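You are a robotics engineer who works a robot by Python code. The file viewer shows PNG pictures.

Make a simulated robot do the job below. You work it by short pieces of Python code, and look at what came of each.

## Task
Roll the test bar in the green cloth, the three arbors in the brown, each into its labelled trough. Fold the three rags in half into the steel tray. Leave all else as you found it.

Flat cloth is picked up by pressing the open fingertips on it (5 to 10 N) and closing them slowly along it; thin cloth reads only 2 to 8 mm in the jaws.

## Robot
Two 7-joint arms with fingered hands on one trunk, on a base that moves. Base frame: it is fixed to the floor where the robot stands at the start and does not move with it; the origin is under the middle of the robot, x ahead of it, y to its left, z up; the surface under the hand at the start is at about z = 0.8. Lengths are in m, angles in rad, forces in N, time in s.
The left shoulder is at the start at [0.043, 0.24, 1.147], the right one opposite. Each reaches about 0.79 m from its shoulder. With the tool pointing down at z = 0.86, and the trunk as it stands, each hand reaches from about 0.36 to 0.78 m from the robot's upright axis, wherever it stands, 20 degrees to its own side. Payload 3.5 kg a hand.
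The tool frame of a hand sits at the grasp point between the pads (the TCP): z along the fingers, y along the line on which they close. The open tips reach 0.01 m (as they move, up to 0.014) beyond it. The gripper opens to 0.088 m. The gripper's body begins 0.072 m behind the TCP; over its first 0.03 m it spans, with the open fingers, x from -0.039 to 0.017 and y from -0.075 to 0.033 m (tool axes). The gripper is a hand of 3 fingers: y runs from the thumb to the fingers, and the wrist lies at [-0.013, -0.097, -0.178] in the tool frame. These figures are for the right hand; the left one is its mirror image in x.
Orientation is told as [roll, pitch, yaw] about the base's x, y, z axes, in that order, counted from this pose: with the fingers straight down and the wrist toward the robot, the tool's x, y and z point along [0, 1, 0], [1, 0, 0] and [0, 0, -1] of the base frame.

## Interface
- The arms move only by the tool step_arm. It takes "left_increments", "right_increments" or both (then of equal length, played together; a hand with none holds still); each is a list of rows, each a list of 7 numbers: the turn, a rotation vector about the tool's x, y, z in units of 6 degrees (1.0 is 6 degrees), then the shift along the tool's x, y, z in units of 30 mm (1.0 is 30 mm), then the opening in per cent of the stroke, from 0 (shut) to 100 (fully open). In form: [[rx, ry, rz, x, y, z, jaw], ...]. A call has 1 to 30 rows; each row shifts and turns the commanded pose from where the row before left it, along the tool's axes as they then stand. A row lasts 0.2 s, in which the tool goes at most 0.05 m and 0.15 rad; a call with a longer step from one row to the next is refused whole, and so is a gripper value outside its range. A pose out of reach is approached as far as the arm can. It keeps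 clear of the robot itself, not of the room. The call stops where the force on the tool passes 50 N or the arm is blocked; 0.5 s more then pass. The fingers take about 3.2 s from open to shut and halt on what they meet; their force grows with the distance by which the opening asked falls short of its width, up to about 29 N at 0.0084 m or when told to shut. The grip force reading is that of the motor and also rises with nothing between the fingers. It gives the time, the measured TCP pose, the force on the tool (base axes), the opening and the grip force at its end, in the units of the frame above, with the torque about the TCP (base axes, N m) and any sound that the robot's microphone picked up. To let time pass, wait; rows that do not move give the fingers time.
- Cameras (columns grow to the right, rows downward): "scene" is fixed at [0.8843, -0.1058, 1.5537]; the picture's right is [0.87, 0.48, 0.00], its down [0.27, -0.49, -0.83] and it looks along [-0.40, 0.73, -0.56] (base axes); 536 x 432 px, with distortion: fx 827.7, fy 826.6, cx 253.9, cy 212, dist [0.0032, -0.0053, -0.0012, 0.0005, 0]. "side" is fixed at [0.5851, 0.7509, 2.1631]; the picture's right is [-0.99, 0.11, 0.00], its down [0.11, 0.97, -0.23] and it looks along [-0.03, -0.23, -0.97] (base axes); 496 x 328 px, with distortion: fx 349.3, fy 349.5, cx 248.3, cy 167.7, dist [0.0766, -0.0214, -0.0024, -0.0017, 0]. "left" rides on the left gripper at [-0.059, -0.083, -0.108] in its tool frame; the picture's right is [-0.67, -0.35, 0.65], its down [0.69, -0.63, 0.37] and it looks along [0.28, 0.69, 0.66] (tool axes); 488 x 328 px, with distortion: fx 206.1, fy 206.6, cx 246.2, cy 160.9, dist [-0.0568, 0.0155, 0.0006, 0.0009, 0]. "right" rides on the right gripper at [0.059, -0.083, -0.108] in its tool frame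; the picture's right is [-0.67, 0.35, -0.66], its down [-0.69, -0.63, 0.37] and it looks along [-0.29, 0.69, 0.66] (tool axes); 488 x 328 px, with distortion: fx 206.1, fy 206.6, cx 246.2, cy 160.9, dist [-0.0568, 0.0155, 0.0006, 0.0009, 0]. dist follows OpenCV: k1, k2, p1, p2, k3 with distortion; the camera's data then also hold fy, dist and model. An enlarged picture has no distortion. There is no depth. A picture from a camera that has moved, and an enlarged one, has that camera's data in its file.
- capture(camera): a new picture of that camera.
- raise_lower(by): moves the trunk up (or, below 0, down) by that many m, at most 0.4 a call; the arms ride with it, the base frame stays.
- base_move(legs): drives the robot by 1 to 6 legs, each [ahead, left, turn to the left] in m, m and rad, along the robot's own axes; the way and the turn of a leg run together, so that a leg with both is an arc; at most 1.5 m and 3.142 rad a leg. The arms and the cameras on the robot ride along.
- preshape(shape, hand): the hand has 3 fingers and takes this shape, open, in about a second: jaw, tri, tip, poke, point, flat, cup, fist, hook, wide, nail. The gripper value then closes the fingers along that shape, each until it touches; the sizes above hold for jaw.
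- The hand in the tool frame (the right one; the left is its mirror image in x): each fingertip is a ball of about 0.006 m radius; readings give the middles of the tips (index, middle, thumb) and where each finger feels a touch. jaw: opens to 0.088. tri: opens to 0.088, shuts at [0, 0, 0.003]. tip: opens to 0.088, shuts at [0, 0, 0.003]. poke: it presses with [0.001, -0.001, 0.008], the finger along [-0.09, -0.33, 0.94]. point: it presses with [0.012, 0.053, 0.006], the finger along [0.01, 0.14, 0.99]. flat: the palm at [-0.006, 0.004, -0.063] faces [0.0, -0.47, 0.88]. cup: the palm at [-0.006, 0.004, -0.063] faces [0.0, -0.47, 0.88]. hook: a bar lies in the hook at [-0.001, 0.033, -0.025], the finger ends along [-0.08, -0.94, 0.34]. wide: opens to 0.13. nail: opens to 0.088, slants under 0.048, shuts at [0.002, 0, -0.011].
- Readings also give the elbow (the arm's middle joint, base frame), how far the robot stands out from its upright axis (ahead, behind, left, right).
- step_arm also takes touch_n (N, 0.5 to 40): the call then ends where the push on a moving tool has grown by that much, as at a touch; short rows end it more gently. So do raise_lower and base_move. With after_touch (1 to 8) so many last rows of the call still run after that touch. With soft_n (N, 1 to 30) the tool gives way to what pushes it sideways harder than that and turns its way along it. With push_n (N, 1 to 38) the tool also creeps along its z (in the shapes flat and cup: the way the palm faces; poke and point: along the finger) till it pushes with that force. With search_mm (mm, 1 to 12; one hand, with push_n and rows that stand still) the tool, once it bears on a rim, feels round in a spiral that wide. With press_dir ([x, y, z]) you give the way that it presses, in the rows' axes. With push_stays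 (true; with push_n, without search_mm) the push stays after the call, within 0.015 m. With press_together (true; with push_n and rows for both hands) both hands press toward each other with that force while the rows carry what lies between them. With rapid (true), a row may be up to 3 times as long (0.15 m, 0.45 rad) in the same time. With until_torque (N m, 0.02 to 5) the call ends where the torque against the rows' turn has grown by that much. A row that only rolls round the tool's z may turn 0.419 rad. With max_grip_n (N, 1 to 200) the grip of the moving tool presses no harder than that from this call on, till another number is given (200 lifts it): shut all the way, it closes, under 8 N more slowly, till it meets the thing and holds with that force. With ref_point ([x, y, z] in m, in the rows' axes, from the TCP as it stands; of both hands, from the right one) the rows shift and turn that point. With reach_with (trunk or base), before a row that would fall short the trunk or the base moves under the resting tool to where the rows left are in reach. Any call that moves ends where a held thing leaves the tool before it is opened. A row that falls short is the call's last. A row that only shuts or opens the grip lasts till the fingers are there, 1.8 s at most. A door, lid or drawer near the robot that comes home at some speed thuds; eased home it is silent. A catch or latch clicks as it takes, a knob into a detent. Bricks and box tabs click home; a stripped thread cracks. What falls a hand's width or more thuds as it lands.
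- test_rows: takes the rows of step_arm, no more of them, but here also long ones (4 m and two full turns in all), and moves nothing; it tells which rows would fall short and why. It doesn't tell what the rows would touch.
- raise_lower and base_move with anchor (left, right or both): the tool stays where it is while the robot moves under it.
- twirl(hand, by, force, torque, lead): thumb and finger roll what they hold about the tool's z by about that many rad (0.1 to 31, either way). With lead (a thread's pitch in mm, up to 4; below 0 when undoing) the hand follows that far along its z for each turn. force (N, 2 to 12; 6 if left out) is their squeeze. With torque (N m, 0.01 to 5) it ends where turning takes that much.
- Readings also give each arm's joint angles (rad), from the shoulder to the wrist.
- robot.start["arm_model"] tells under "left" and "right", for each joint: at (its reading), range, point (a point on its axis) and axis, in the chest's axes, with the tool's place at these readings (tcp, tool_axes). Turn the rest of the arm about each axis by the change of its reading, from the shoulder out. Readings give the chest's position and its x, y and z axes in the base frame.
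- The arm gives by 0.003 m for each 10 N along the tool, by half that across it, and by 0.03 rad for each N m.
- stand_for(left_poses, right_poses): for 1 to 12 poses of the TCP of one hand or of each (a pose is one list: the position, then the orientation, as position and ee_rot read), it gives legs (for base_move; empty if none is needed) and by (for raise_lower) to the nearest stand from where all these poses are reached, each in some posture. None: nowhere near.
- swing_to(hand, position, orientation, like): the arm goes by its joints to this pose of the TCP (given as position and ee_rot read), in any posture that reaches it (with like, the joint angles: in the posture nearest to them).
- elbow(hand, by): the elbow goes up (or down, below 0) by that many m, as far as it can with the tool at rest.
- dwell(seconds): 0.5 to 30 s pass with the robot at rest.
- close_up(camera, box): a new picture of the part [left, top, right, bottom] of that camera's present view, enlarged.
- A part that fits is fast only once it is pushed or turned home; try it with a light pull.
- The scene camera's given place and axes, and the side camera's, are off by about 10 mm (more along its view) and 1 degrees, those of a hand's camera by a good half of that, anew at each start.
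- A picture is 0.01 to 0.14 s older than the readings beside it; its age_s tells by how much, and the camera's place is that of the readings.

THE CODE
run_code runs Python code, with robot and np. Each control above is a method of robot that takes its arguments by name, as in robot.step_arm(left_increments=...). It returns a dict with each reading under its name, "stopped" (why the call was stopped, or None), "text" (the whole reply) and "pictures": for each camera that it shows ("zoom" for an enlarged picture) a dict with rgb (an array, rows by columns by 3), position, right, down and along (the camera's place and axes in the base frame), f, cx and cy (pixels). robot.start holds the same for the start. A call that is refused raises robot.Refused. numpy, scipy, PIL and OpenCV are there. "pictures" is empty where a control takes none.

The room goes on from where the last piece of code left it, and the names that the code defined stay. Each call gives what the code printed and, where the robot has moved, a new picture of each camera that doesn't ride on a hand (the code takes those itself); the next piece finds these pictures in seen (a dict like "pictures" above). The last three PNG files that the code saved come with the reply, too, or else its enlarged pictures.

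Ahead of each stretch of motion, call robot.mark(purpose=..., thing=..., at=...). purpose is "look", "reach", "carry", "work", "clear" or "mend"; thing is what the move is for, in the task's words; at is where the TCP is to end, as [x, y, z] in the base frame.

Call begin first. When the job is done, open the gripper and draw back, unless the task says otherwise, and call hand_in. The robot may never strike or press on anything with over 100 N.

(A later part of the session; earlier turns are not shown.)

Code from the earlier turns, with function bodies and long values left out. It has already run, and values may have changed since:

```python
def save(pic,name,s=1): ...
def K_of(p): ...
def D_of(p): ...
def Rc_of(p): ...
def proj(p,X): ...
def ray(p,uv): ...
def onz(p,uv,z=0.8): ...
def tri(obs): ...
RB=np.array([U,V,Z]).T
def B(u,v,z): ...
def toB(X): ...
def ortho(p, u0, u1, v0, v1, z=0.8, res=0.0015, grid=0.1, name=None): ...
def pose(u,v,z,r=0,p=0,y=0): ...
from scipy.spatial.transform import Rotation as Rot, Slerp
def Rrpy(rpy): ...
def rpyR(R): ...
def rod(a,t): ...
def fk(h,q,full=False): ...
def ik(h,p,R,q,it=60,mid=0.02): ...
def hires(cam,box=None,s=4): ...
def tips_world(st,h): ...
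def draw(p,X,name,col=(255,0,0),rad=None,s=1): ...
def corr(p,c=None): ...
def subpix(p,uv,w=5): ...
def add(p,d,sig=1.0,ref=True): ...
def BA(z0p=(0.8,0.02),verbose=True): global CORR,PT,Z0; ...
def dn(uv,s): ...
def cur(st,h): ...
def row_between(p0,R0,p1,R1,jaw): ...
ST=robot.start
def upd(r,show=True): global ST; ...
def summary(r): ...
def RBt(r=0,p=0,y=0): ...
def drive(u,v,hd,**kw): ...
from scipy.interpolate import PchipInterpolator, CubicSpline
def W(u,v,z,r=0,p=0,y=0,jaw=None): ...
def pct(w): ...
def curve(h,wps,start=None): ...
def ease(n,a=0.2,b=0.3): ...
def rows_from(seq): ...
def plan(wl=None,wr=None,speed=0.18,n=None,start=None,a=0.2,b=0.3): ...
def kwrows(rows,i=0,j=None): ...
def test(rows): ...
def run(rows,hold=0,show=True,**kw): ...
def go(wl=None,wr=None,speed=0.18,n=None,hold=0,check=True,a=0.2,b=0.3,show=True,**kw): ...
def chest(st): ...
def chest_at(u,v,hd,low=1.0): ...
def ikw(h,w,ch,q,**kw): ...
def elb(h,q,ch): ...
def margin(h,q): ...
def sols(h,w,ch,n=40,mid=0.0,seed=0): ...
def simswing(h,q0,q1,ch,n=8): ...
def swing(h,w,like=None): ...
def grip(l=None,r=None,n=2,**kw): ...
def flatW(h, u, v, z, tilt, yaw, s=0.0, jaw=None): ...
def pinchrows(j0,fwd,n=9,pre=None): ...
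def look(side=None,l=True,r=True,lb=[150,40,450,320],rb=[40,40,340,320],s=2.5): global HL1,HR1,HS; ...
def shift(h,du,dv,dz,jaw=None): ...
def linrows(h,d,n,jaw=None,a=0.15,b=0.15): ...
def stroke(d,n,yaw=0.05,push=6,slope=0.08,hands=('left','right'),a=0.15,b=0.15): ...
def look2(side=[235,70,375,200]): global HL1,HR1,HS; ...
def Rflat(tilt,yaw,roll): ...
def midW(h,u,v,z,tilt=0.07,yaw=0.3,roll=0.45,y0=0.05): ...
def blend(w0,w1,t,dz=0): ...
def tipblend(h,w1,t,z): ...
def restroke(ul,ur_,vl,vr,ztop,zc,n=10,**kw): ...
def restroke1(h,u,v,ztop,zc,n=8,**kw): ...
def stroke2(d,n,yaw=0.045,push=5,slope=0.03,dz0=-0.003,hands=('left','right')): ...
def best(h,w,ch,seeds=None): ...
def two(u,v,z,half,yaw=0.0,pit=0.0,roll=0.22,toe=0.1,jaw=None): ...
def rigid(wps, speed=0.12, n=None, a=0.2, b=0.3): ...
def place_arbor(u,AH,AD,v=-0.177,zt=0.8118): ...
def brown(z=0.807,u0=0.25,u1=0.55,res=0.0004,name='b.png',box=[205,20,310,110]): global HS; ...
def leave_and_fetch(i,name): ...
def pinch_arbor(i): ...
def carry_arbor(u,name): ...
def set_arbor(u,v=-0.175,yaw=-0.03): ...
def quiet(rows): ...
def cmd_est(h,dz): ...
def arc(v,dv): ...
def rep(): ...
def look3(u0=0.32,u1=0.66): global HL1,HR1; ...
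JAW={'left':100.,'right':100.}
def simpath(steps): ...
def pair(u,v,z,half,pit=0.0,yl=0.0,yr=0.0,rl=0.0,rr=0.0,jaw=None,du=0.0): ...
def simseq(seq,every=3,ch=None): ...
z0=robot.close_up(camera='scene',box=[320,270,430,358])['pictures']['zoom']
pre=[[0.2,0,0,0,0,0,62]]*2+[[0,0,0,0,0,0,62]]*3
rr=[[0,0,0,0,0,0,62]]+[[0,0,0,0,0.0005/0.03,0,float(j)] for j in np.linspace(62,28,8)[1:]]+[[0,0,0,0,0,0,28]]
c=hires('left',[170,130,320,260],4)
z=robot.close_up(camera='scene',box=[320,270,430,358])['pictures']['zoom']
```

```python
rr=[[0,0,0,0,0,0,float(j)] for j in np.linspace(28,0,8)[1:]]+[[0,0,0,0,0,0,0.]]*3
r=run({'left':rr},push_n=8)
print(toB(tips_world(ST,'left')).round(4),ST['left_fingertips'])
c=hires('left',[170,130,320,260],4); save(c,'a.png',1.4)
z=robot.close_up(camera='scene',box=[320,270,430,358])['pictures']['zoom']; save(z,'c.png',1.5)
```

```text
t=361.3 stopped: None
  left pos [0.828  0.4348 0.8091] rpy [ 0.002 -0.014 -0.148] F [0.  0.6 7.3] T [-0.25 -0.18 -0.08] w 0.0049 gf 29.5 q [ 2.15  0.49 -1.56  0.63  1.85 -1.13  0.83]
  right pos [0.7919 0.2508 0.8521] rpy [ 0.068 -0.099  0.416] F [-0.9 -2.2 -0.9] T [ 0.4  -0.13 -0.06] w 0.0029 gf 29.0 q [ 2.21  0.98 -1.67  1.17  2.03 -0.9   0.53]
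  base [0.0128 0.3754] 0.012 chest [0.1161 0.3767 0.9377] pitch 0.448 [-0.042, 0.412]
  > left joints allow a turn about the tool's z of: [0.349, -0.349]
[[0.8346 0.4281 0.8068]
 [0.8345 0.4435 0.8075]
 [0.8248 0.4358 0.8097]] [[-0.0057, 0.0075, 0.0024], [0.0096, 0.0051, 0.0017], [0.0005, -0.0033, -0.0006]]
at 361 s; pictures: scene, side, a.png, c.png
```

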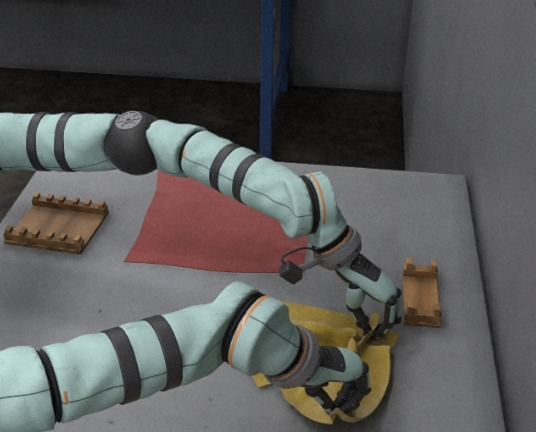

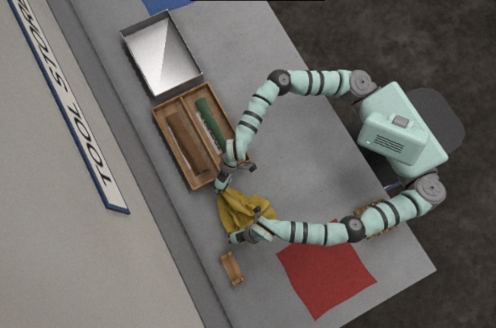

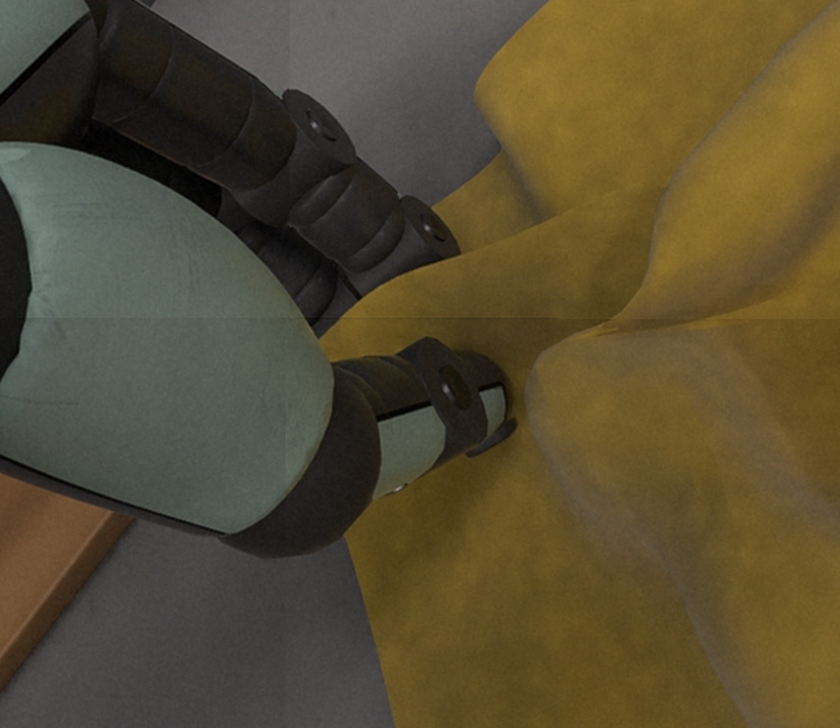

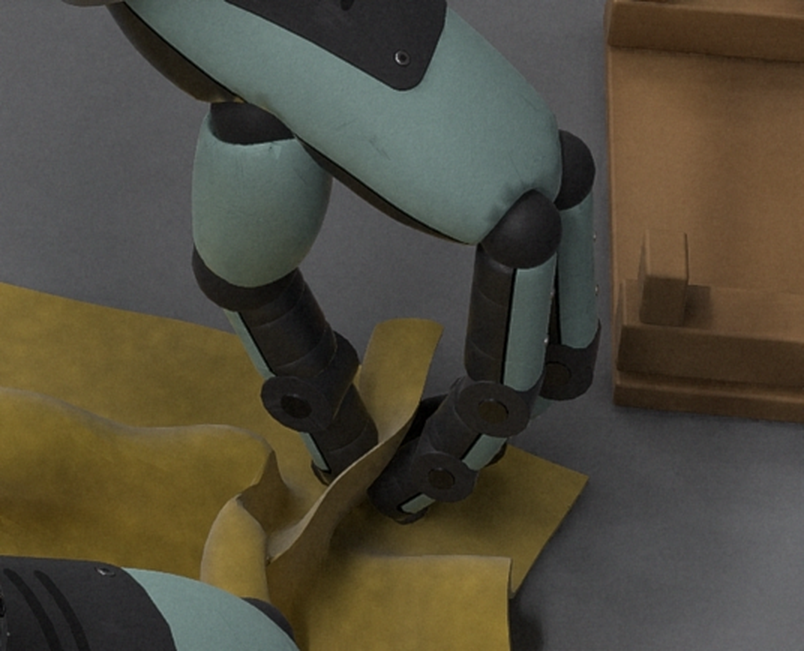

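```python
L=[W(0.805,0.443,0.862,0,-0.1,-0.12,0),W(0.72,0.455,0.95,0,-0.27,-0.05,0),W(0.585,0.462,1.025,0,-0.4,0,0)]
R=[W(0.782,0.253,0.885,0.05,-0.15,0.45,0),W(0.712,0.257,0.985,0,-0.3,0.52,0),W(0.585,0.26,1.062,0,-0.4,0.55,0)]
rows,seq=plan(L,R,speed=0.16,start={'left':cmd_est('left',-0.003),'right':cur(ST,'right')},a=0.3)
robot.mark(purpose='work',thing='yellow rag',at=L[-1][0].tolist())
if test(rows):
    r=run(rows,hold=3)
HL=hires('left',None,1.5); HR=hires('right',None,1.5)
save({'rgb':np.concatenate([HL['rgb'],HR['rgb']],1)},'a.png')
HC=hires('scene',[60,0,410,432],2); save(HC,'c.png')
HY2=hires('side',[210,140,340,260],6); save(HY2,'b.png')
```

```text
17 rows: ['every row is in reach']
t=366.3 stopped: None
  left pos [0.5837 0.4636 1.0222] rpy [-0.002 -0.393 -0.004] F [ 0.4 -0.5 -2.9] T [-0.05 -0.21  0.  ] w 0.0032 gf 29.1 q [ 2.67  1.18 -1.5   2.08  1.78 -1.74  2.03]
  right pos [0.5858 0.2608 1.0603] rpy [-0.    -0.396  0.552] F [-0.3 -3.2  0.2] T [ 0.4  -0.06  0.24] w 0.0013 gf 29.0 q [ 2.64  1.5  -1.48  2.    1.94 -1.14  1.02]
  base [0.0128 0.3754] 0.012 chest [0.1162 0.3771 0.9374] pitch 0.449 [-0.042, 0.412]
  > left joints allow a turn about the tool's z of: [2.269, -0.873]
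  > right joints allow a turn about the tool's z of: [1.571, -1.396]
at 367 s; pictures: scene, side, a.png, c.png, b.png
```

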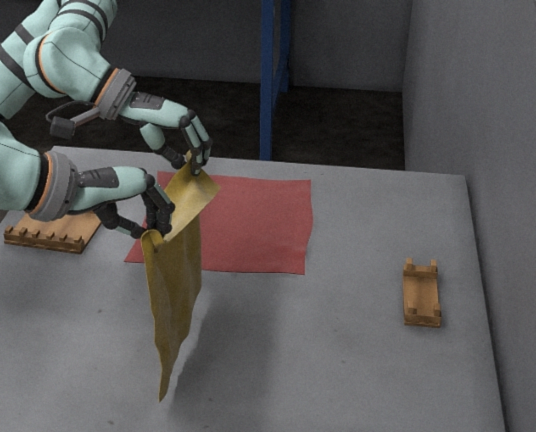

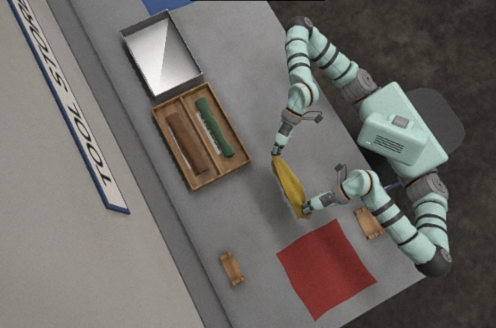

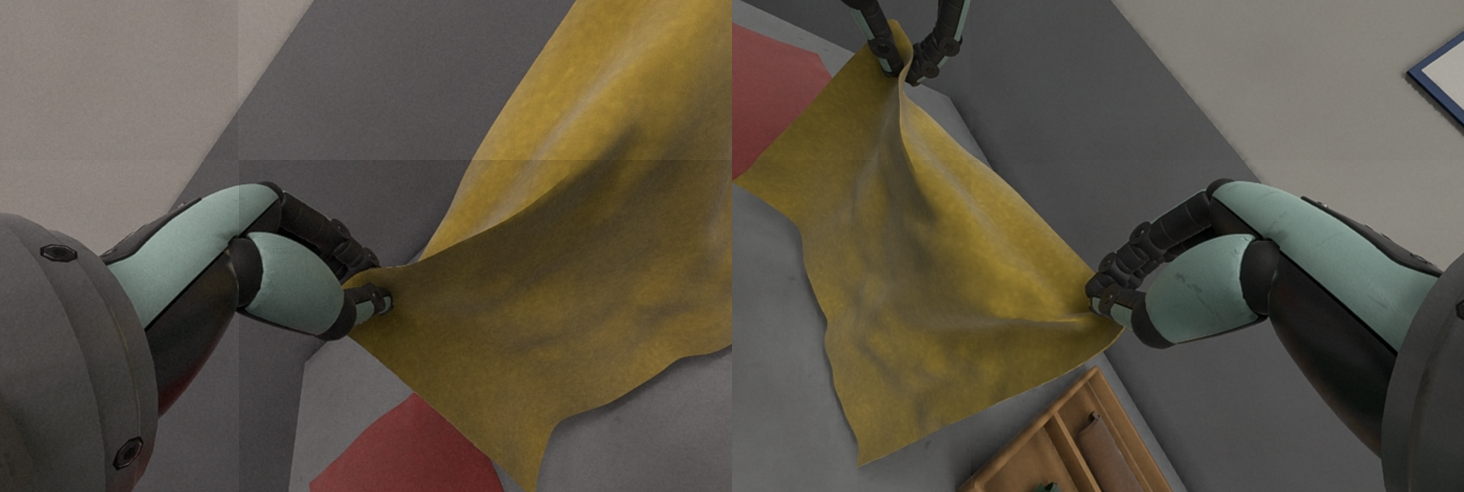

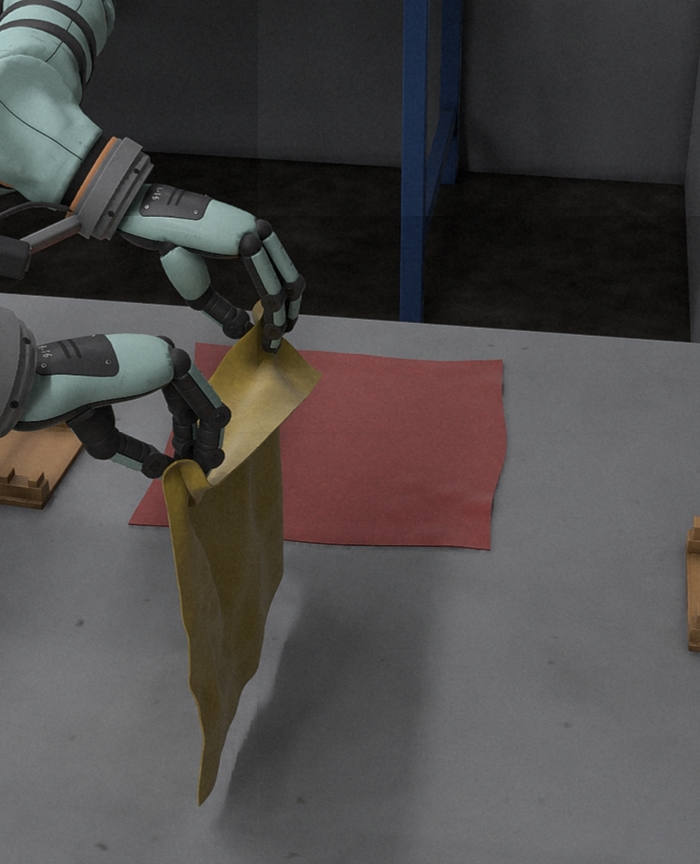

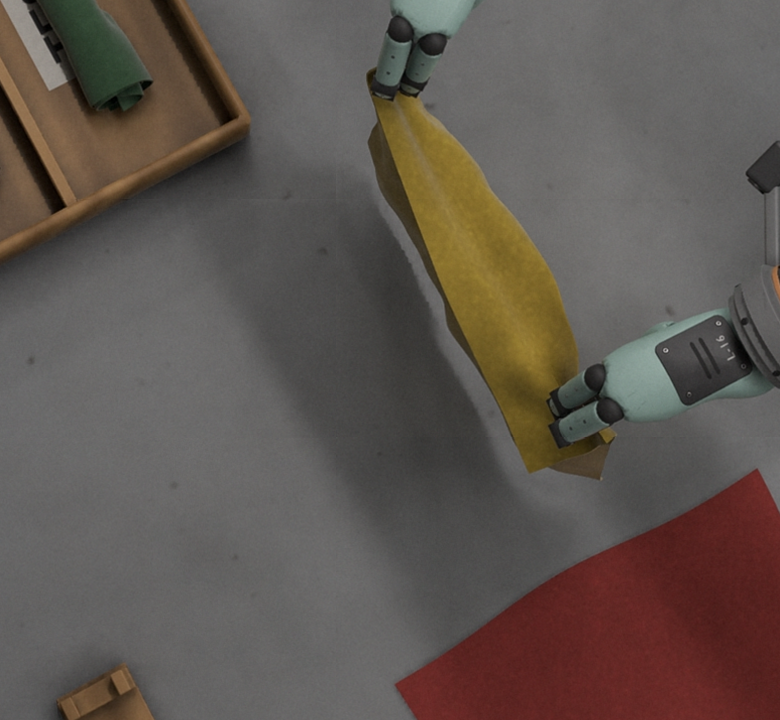

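```python
cC=corr(HC); cS=corr(HY2); cR=corr(HR); cL=corr(HL)
for name,obs in (('B',[(cC,(200,805)),(cR,(861-732,466))]),('A',[(cS,(601,479)),(cR,(733-732,182)),(cL,(535,492))]),('D',[(cC,(321,374)),(cS,(528,472))])):
    X,e=tri(obs); print(name,toB(X).round(3),e)
```

```text
B [0.584 0.26  0.818] [array([ 1.3, -0.9]), array([-1. ,  1.5])]
A [0.558 0.503 0.849] [array([-0.7, -1.2]), array([1.9, 0.8]), array([-1. ,  2.7])]
D [0.619 0.48  0.989] [array([0.7, 0.1]), array([ 0.7, -0.5])]
at 367 s; pictures: none, as the robot has not moved
```

```python
L=[W(0.545,0.464,0.998,0,-0.4,0,0),W(0.555,0.465,0.978,0,-0.4,0,0),W(0.63,0.465,0.905,0,-0.38,0,0),W(0.70,0.465,0.84,0,-0.33,0,0),W(0.722,0.465,0.822,0,-0.2,0,0),W(0.728,0.465,0.815,0,-0.02,0,0)]
R=[W(0.548,0.259,1.064,0,-0.4,0.55,0),W(0.558,0.259,1.046,0,-0.4,0.55,0),W(0.633,0.259,0.973,0,-0.38,0.55,0),W(0.703,0.259,0.906,0,-0.35,0.52,0),W(0.76,0.259,0.85,0,-0.3,0.48,0),W(0.795,0.259,0.817,0,-0.1,0.45,0)]
def plansync(L,R,speed=0.12,a=0.2,b=0.3,start=None,n=None,wrot=0.1):
    # both hands pass their i-th waypoints at the same moment
    D={'left':L,'right':R}; A={}
    for h,wps in D.items():
        p0,R0=cur(ST,h) if start is None else start[h]
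        P=np.array([p0]+[w[0] for w in wps]); rv=np.array([Rot.from_matrix(Rm@R0.T).as_rotvec() for Rm in [R0]+[w[1] for w in wps]])
        J=[JAW[h]]
        for w in wps: J.append(J[-1] if w[2] is None else w[2])
        A[h]=(P,rv,R0,J,np.linalg.norm(np.diff(P,axis=0),axis=1)+wrot*np.linalg.norm(np.diff(rv,axis=0),axis=1)+1e-4)
    s=np.r_[0,np.cumsum(np.maximum(A['left'][4],A['right'][4]))]; Lt=s[-1]; s=s/Lt
    if n is None: n=int(np.ceil(Lt/speed/0.2*1.25))
    while True:
        seq={}
        for h,(P,rv,R0,J,_) in A.items():
            fp=PchipInterpolator(s,P@RB); fr=PchipInterpolator(s,rv)
            seq[h]=[(RB@fp(t),Rot.from_rotvec(fr(t)).as_matrix()@R0,float(np.interp(t,s,J))) for t in ease(n,a,b)]
        rows={h:rows_from(q) for h,q in seq.items()}
        if all(np.linalg.norm(r[:3])*np.radians(6)<0.145 and np.linalg.norm(r[3:6])*0.03<0.048 for h in rows for r in rows[h]): return rows,seq
        n+=1
rows,seq=plansync(L,R,speed=0.11)
robot.mark(purpose='work',thing='yellow rag',at=L[-1][0].tolist())
if test(rows):
    r=run(rows,hold=1)
    HL=hires('left',None,1.5); HR=hires('right',None,1.5)
    save({'rgb':np.concatenate([HL['rgb'],HR['rgb']],1)},'a.png')
    HC=hires('scene',[120,250,450,432],3); save(HC,'c.png')
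    HY2=hires('side',[195,140,330,260],6); ortho(corr(HY2),0.48,0.9,0.16,0.58,z=0.803,res=0.0005,grid=0.05,name='b.png')
```

```text
25 rows: ['every row is in reach']
t=372.9 stopped: None
  left pos [0.7291 0.465  0.8155] rpy [-0.004 -0.031 -0.001] F [ 0.1  0.1 -1.8] T [-0.28 -0.09 -0.07] w 0.0029 gf 29.0 q [ 2.17  0.9  -1.54  1.49  1.6  -1.36  1.58]
  right pos [0.7966 0.2589 0.8183] rpy [-0.005 -0.103  0.451] F [-3.2 -0.6 -0.6] T [ 0.3  -0.24  0.04] w 0.0011 gf 29.0 q [ 2.1   0.95 -1.54  1.19  1.83 -0.92  0.59]
  base [0.0128 0.3754] 0.012 chest [0.1176 0.3773 0.9374] pitch 0.45 [-0.042, 0.412]
  > left joints allow a turn about the tool's z of: [1.745, -1.396]
  > right joints allow a turn about the tool's z of: [1.571, -0.698]
at 373 s; pictures: scene, side, a.png, c.png, b.png
```

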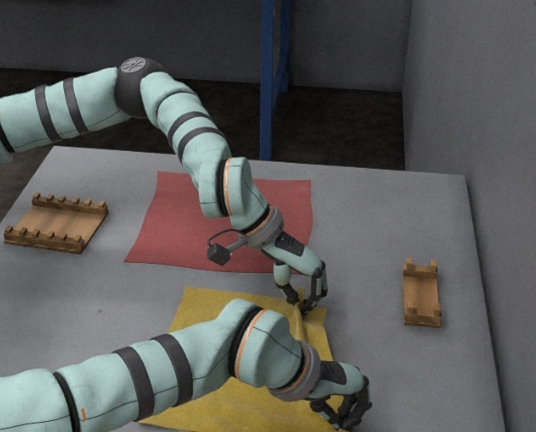

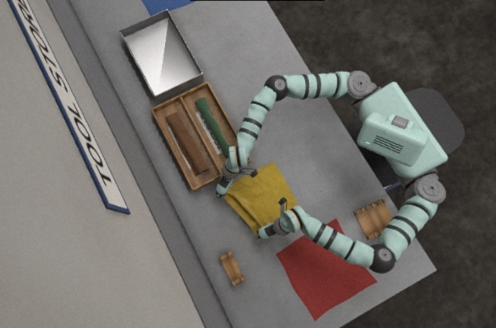

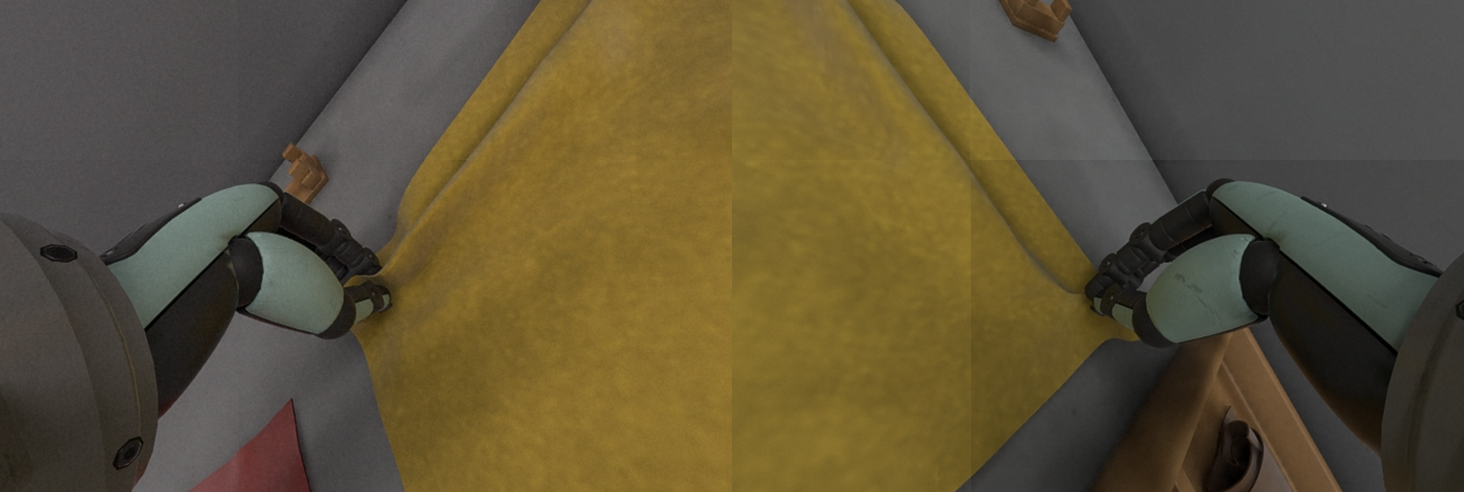

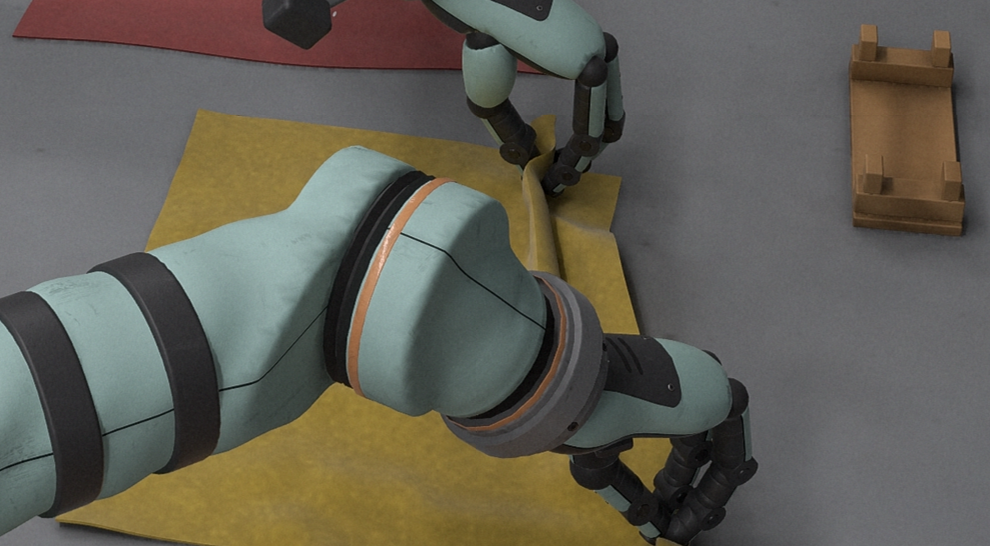

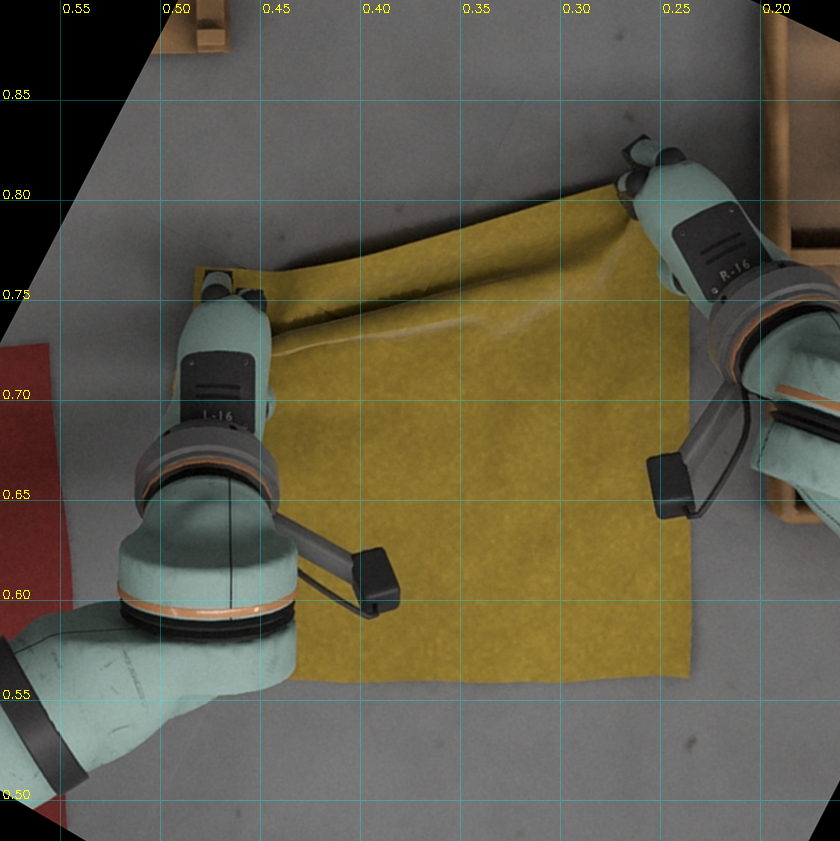

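```python
robot.mark(purpose='clear',thing='yellow rag',at=B(0.75,0.47,0.85).tolist())
Lr=[[0.1,0,0,0,0,0.0024/0.03,0]]*2+[[0,0,0,0,0.0032/0.03,0,float(j)] for j in np.linspace(0,58,9)[1:]]+[[0,0,0,0,0,0,58]]*2
Rr=[[0.3,0,0,0,0,0.003/0.03,0]]*2+[[0,0,0,0,0.0015/0.03,0,float(j)] for j in np.linspace(0,40,9)[1:]]+[[0,0,0,0,0,0,40]]*2
if test({'left':Lr,'right':Rr}):
    r=run({'left':Lr,'right':Rr})
    HC=hires('scene',[120,250,450,432],3); save(HC,'c.png')
    HY2=hires('side',[195,140,330,260],6); ortho(corr(HY2),0.48,0.9,0.16,0.58,z=0.803,res=0.0005,grid=0.05,name='b.png')
    for h in JAW: print(h,toB(tips_world(ST,h)).round(4))
```

```text
12 rows: ['every row is in reach']
t=376.2 stopped: None
  left pos [0.7542 0.466  0.8116] rpy [ 0.    -0.007 -0.001] F [0.1 0.9 1.1] T [-0.21  0.06 -0.14] w 0.0515 gf 0.0 q [ 2.15  0.83 -1.52  1.33  1.63 -1.34  1.45]
  right pos [0.8079 0.2642 0.8128] rpy [ 0.002 -0.042  0.449] F [ 0.1 -1.5 -2.1] T [ 0.4  -0.16 -0.06] w 0.0337 gf 0.1 q [ 2.09  0.86 -1.52  1.02  1.93 -1.01  0.5 ]
  base [0.0128 0.3754] 0.012 chest [0.1176 0.3773 0.9374] pitch 0.45 [-0.042, 0.412]
  > left joints allow a turn about the tool's z of: [1.396, -1.222]
  > right joints allow a turn about the tool's z of: [1.396, -0.524]
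left [[0.7857 0.4605 0.8091]
 [0.7876 0.4747 0.8079]
 [0.722  0.4663 0.8087]]
right [[0.8273 0.2799 0.8111]
 [0.8341 0.2667 0.8102]
 [0.7859 0.2541 0.8085]]
at 376 s; pictures: scene, side, c.png, b.png
```

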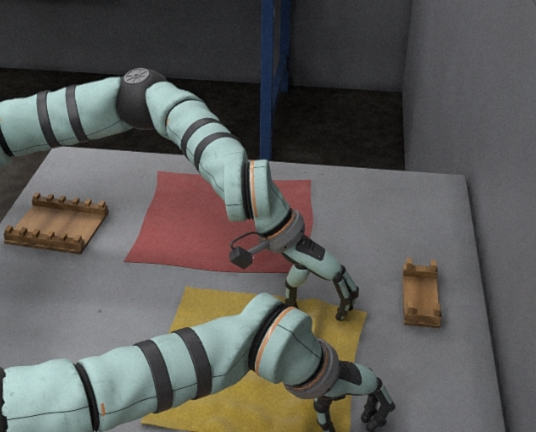

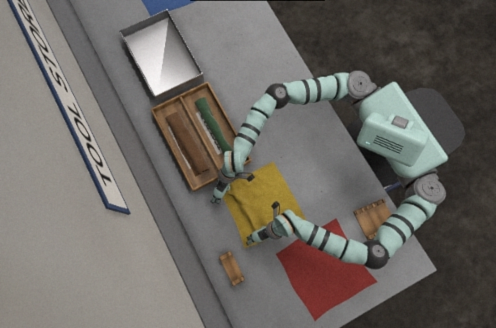

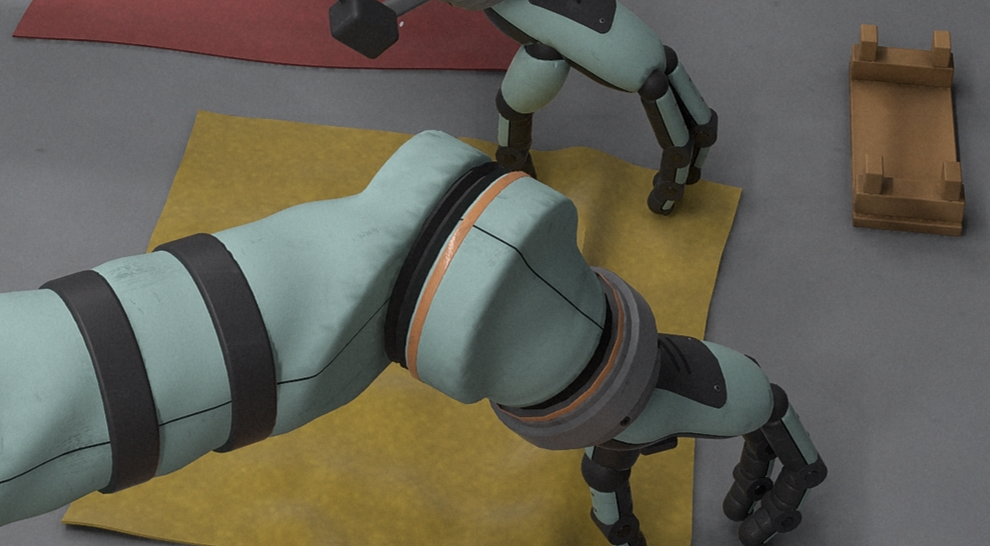

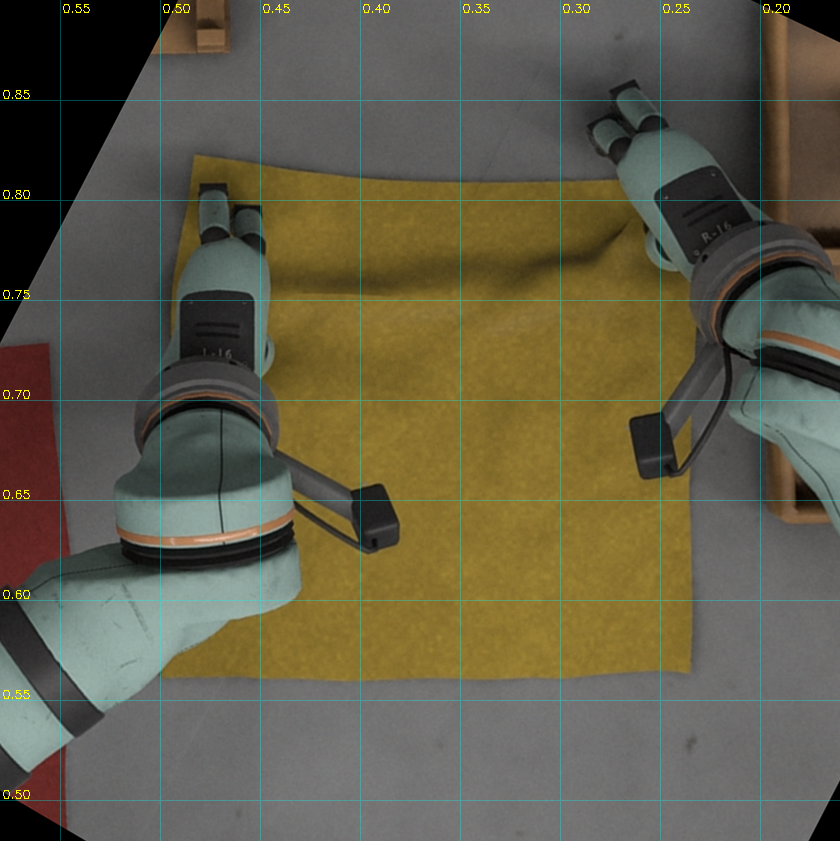

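```python
robot.mark(purpose='reach',thing='yellow rag',at=B(0.692,0.473,0.8135).tolist())
L=[shift('left',-0.002,0,0.014),W(0.735,0.47,0.845,0,-0.01,0,58),W(0.697,0.474,0.85,0,-0.012,0,58)]
R=[shift('right',-0.001,0,0.016),W(0.775,0.26,0.85,0,-0.02,0.28,48),W(0.697,0.257,0.85,0,-0.012,0,58)]
rows,seq=plansync(L,R,speed=0.11,a=0.3)
if test(rows):
    r=run(rows,hold=1)
    HL=hires('left',None,1.5); HR=hires('right',None,1.5)
    save({'rgb':np.concatenate([HL['rgb'],HR['rgb']],1)},'a.png')
    HC=hires('scene',[120,250,450,432],3); save(HC,'c.png')
    HY2=hires('side',[195,140,330,260],6); ortho(corr(HY2),0.48,0.9,0.16,0.58,z=0.803,res=0.0005,grid=0.05,name='b.png')
```

```text
11 rows: ['every row is in reach']
t=378.9 stopped: None
  left pos [0.6973 0.474  0.8493] rpy [ 0.    -0.007 -0.001] F [ 1.1 -0.2 -1.4] T [-0.05  0.09  0.  ] w 0.0509 gf 0.1 q [ 2.23  0.98 -1.52  1.61  1.7  -1.46  1.62]
  right pos [0.6959 0.257  0.8495] rpy [-0.003 -0.012 -0.003] F [ 0.6 -2.1  0.9] T [0.3  0.11 0.01] w 0.0502 gf 0.1 q [ 2.43  1.08 -1.82  1.69  1.73 -1.25  1.59]
  base [0.0128 0.3754] 0.012 chest [0.1172 0.3774 0.938 ] pitch 0.449 [-0.042, 0.412]
  > left joints allow a turn about the tool's z of: [1.92, -1.571]
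  > right joints allow a turn about the tool's z of: [1.571, -2.094]
at 379 s; pictures: scene, side, a.png, c.png, b.png
```

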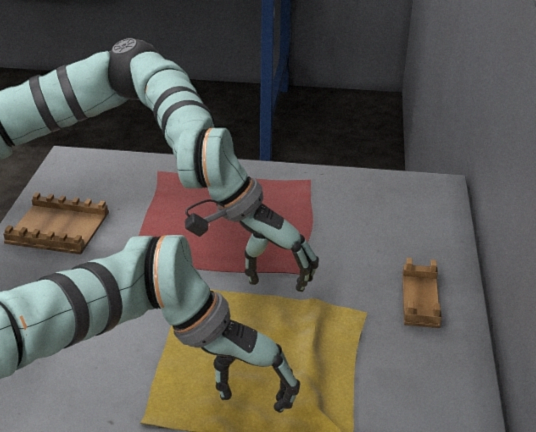

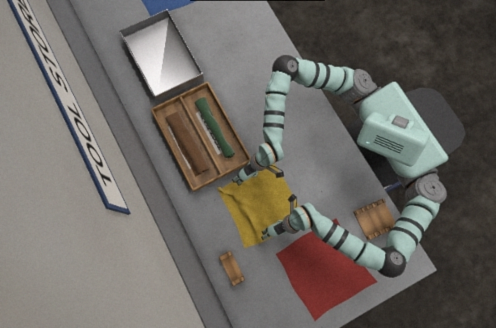

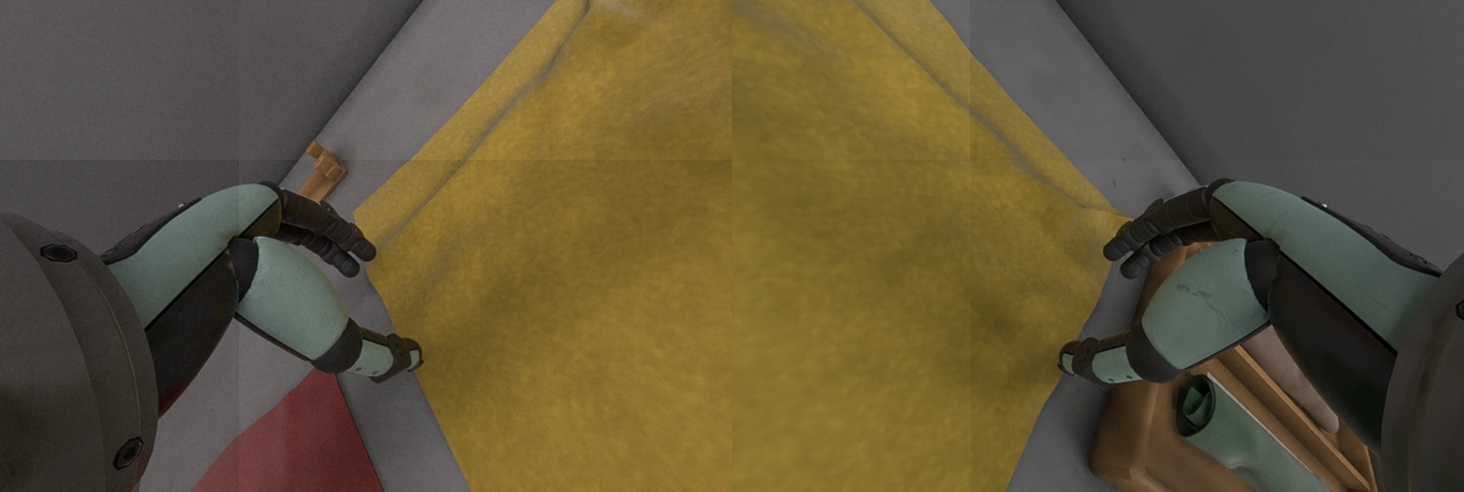

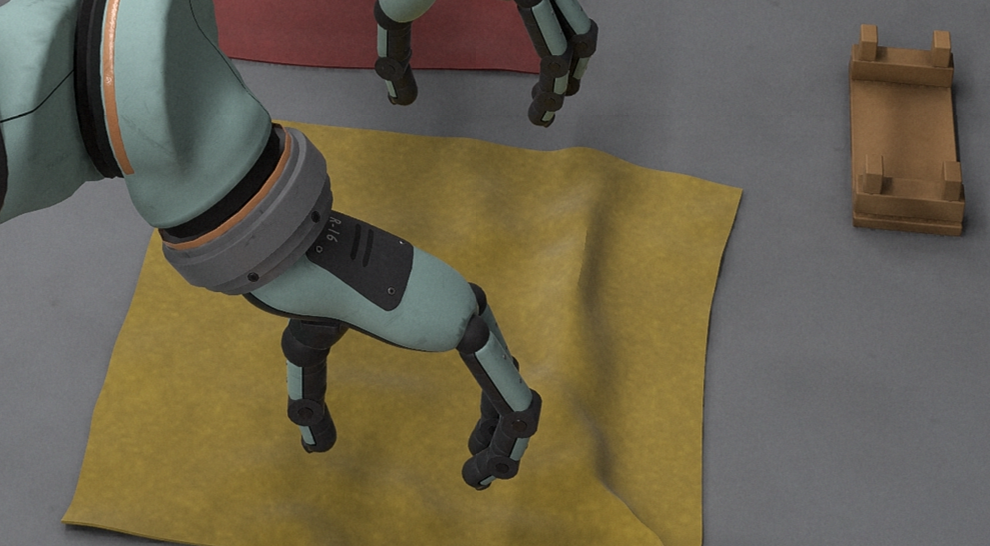

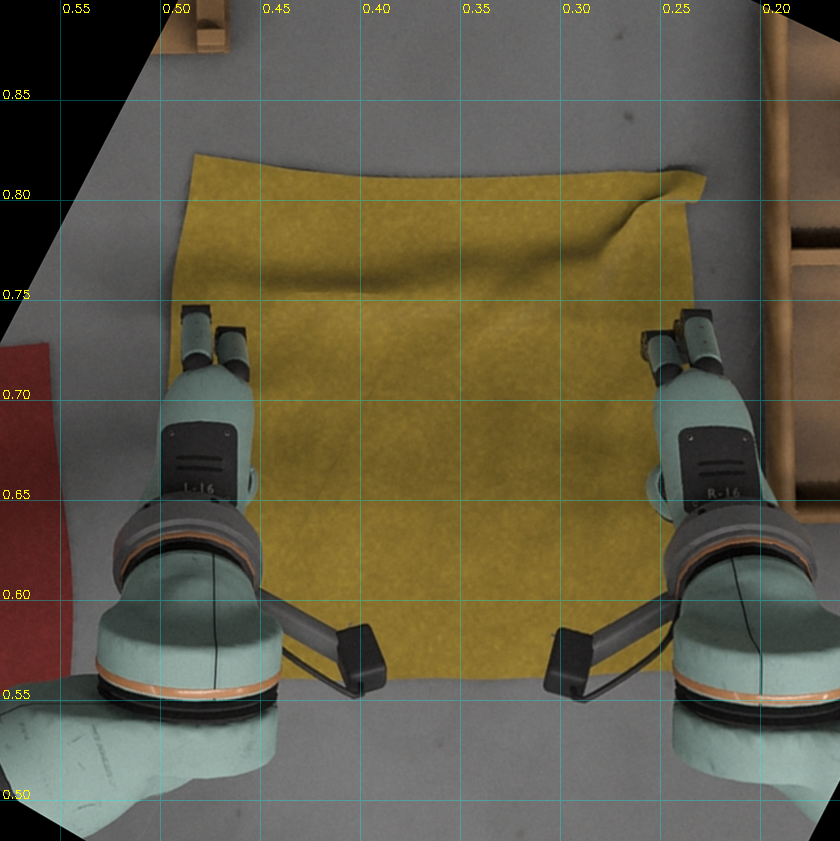

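```python
def pinch_mid(wl,wr,j0=52,push=8,n=11):
    rows,seq=plansync([wl],[wr],speed=0.07)
    if not test(rows): return None
    r=run(rows,hold=1,show=False)
    for h in JAW: print(h,toB(tips_world(ST,h)).round(4).tolist())
    pre=[[0,0,0,0,0,0.0015/0.03,j0]]*2+[[0,0,0,0,0,0,j0]]*4
    r=run({h:pinchrows(j0,0.0,n=n,pre=pre) for h in JAW},push_n=push)
    for h in JAW: print(h,toB(tips_world(ST,h)).round(4).tolist())
    return r
r=pinch_mid(W(0.694,0.473,0.8138,0,-0.012,0,52),W(0.696,0.258,0.8138,0,-0.012,0,52))
HL=hires('left',[150,0,488,328],2); HR=hires('right',[0,0,338,328],2)
save({'rgb':np.concatenate([HL['rgb'],HR['rgb']],1)},'a.png')
HC=hires('scene',[120,250,450,432],3); save(HC,'c.png')
HY2=hires('side',[195,140,330,260],6); ortho(corr(HY2),0.52,0.86,0.18,0.56,z=0.803,res=0.0005,grid=0.05,name='b.png')
```

```text
4 rows: ['every row is in reach']
left [[0.7235, 0.4682, 0.8116], [0.7239, 0.4811, 0.8118], [0.6646, 0.4719, 0.811]]
right [[0.7249, 0.2633, 0.8114], [0.7232, 0.2473, 0.8117], [0.6669, 0.2581, 0.8101]]
t=382.6 stopped: stopped in row 8 (left hand): the held thing left the tool; the commanded pose is now the measured one
  left pos [0.6942 0.4722 0.811 ] rpy [ 0.002 -0.014 -0.001] F [-0.5 -0.1  3. ] T [-0.02 -0.02 -0.02] w 0.0392 gf 0.1 q [ 2.16  0.97 -1.54  1.66  1.6  -1.42  1.68]
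  right pos [0.6962 0.2586 0.8102] rpy [-0.003 -0.012 -0.003] F [-0.5  0.5  1.1] T [-0.05 -0.07 -0.15] w 0.0214 gf 4.9 q [ 2.35  1.06 -1.83  1.71  1.62 -1.2   1.65]
  base [0.0128 0.3754] 0.012 chest [0.1164 0.3774 0.938 ] pitch 0.448 [-0.043, 0.412]
  > left joints allow a turn about the tool's z of: [2.094, -1.571]
  > right joints allow a turn about the tool's z of: [1.571, -2.269]
  > stopped in row 8 (left hand): the held thing left the tool; the commanded pose is now the measured one
left [[0.7232, 0.468, 0.808], [0.7205, 0.4813, 0.8073], [0.6666, 0.4723, 0.8077]]
right [[0.71, 0.2632, 0.8071], [0.7135, 0.2494, 0.8074], [0.6839, 0.2597, 0.8088]]
at 383 s; pictures: scene, side, a.png, c.png, b.png
```

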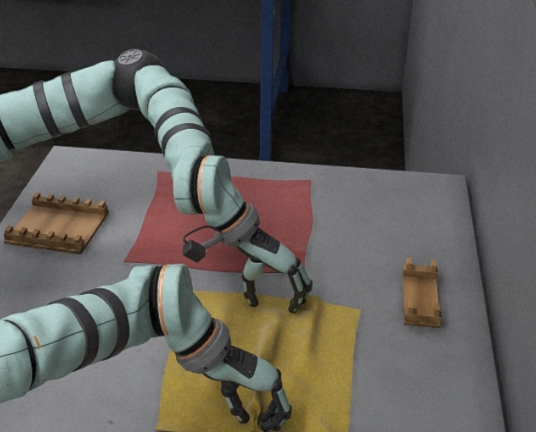

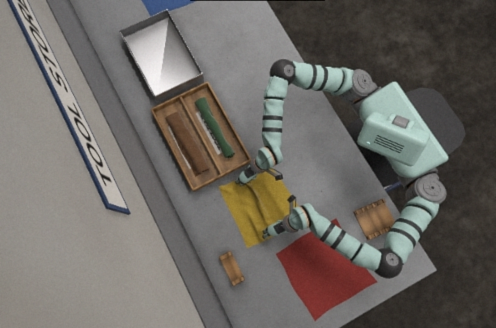

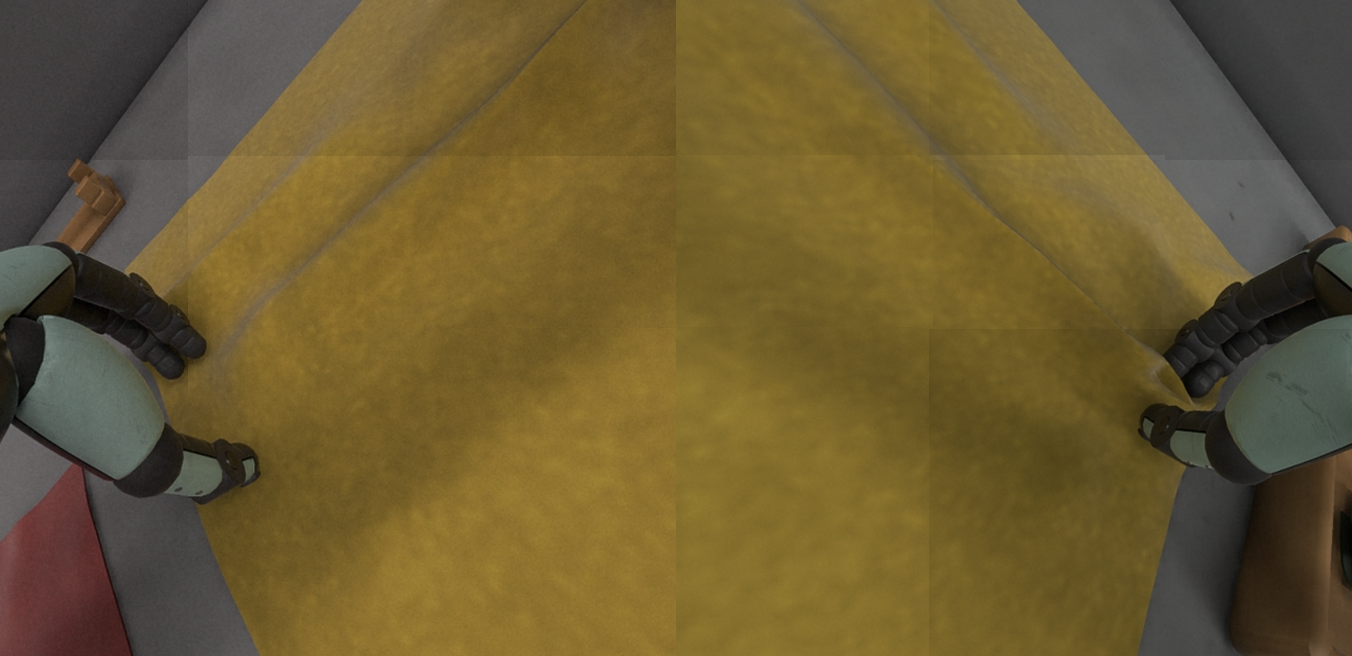

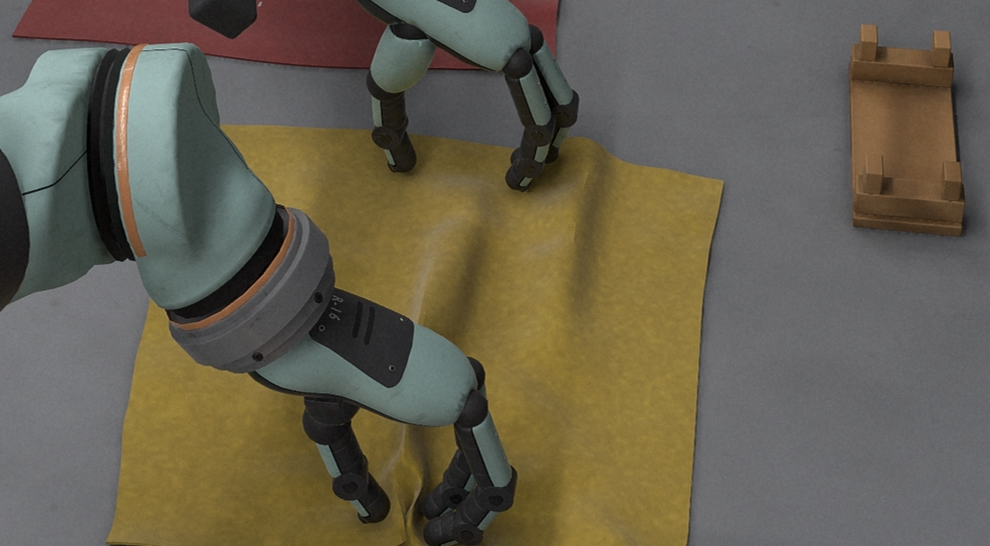

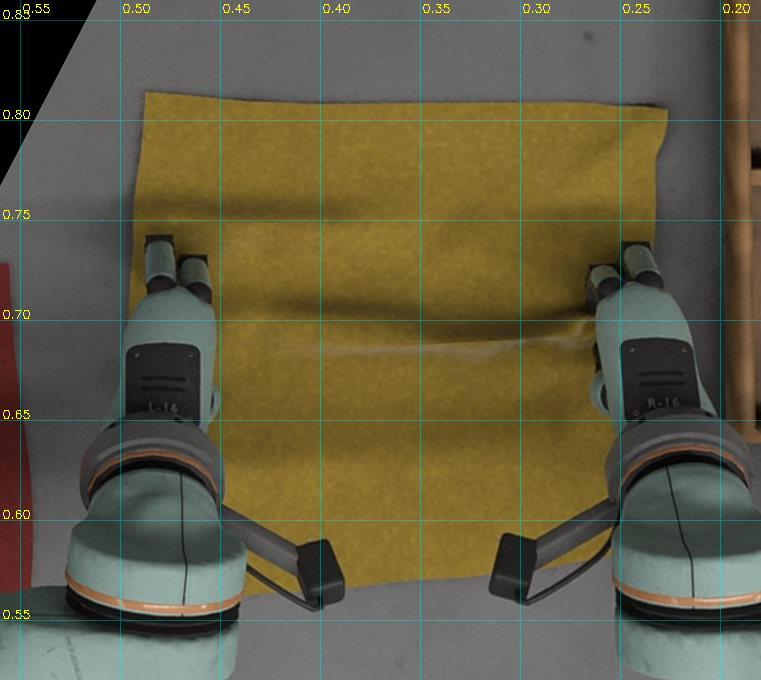

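```python
JAW['left']=44; JAW['right']=24
jl=[44,44,44]+list(np.linspace(44,0,10)[1:])+[0,0,0]
jr=[24,24,24]+[24,24,24]+list(np.linspace(24,0,7)[1:])+[0,0,0]
e=0.0002/0.03
Lr=[[0,0,0,0,-e if 2<i<12 else 0,0.001/0.03 if i<2 else 0,float(j)] for i,j in enumerate(jl)]
Rr=[[0,0,0,0,e if 2<i<12 else 0,0.001/0.03 if i<2 else 0,float(j)] for i,j in enumerate(jr)]
r=run({'left':Lr,'right':Rr},push_n=8)
for h in JAW: print(h,toB(tips_world(ST,h)).round(4).tolist())
HL=hires('left',[150,0,488,328],2); HR=hires('right',[0,0,338,328],2)
save({'rgb':np.concatenate([HL['rgb'],HR['rgb']],1)},'a.png')
HC=hires('scene',[120,250,450,432],3); save(HC,'c.png')
HY2=hires('side',[195,140,330,260],6); ortho(corr(HY2),0.52,0.86,0.18,0.56,z=0.803,res=0.0005,grid=0.05,name='b.png')
```

```text
t=388.5 stopped: None
  left pos [0.6919 0.473  0.81  ] rpy [ 0.    -0.021  0.001] F [-0.1  0.9  8.8] T [-0.06  0.01  0.02] w 0.0043 gf 29.1 q [ 2.15  0.97 -1.54  1.67  1.58 -1.41  1.69]
  right pos [0.6973 0.2588 0.8098] rpy [-0.002 -0.019 -0.003] F [-1.1 -3.3  8.3] T [ 0.37 -0.24  0.11] w 0.0052 gf 28.8 q [ 2.34  1.05 -1.83  1.7   1.61 -1.2   1.65]
  base [0.0128 0.3754] 0.012 chest [0.1139 0.3775 0.9385] pitch 0.445 [-0.043, 0.412]
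  > left joints allow a turn about the tool's z of: [2.094, -1.571]
  > right joints allow a turn about the tool's z of: [1.571, -2.094]
left [[0.7011, 0.4676, 0.8074], [0.6969, 0.4843, 0.8087], [0.6885, 0.4709, 0.8096]]
right [[0.7048, 0.2642, 0.8074], [0.7065, 0.2496, 0.8081], [0.6922, 0.2583, 0.8087]]
at 389 s; pictures: scene, side, a.png, c.png, b.png
```

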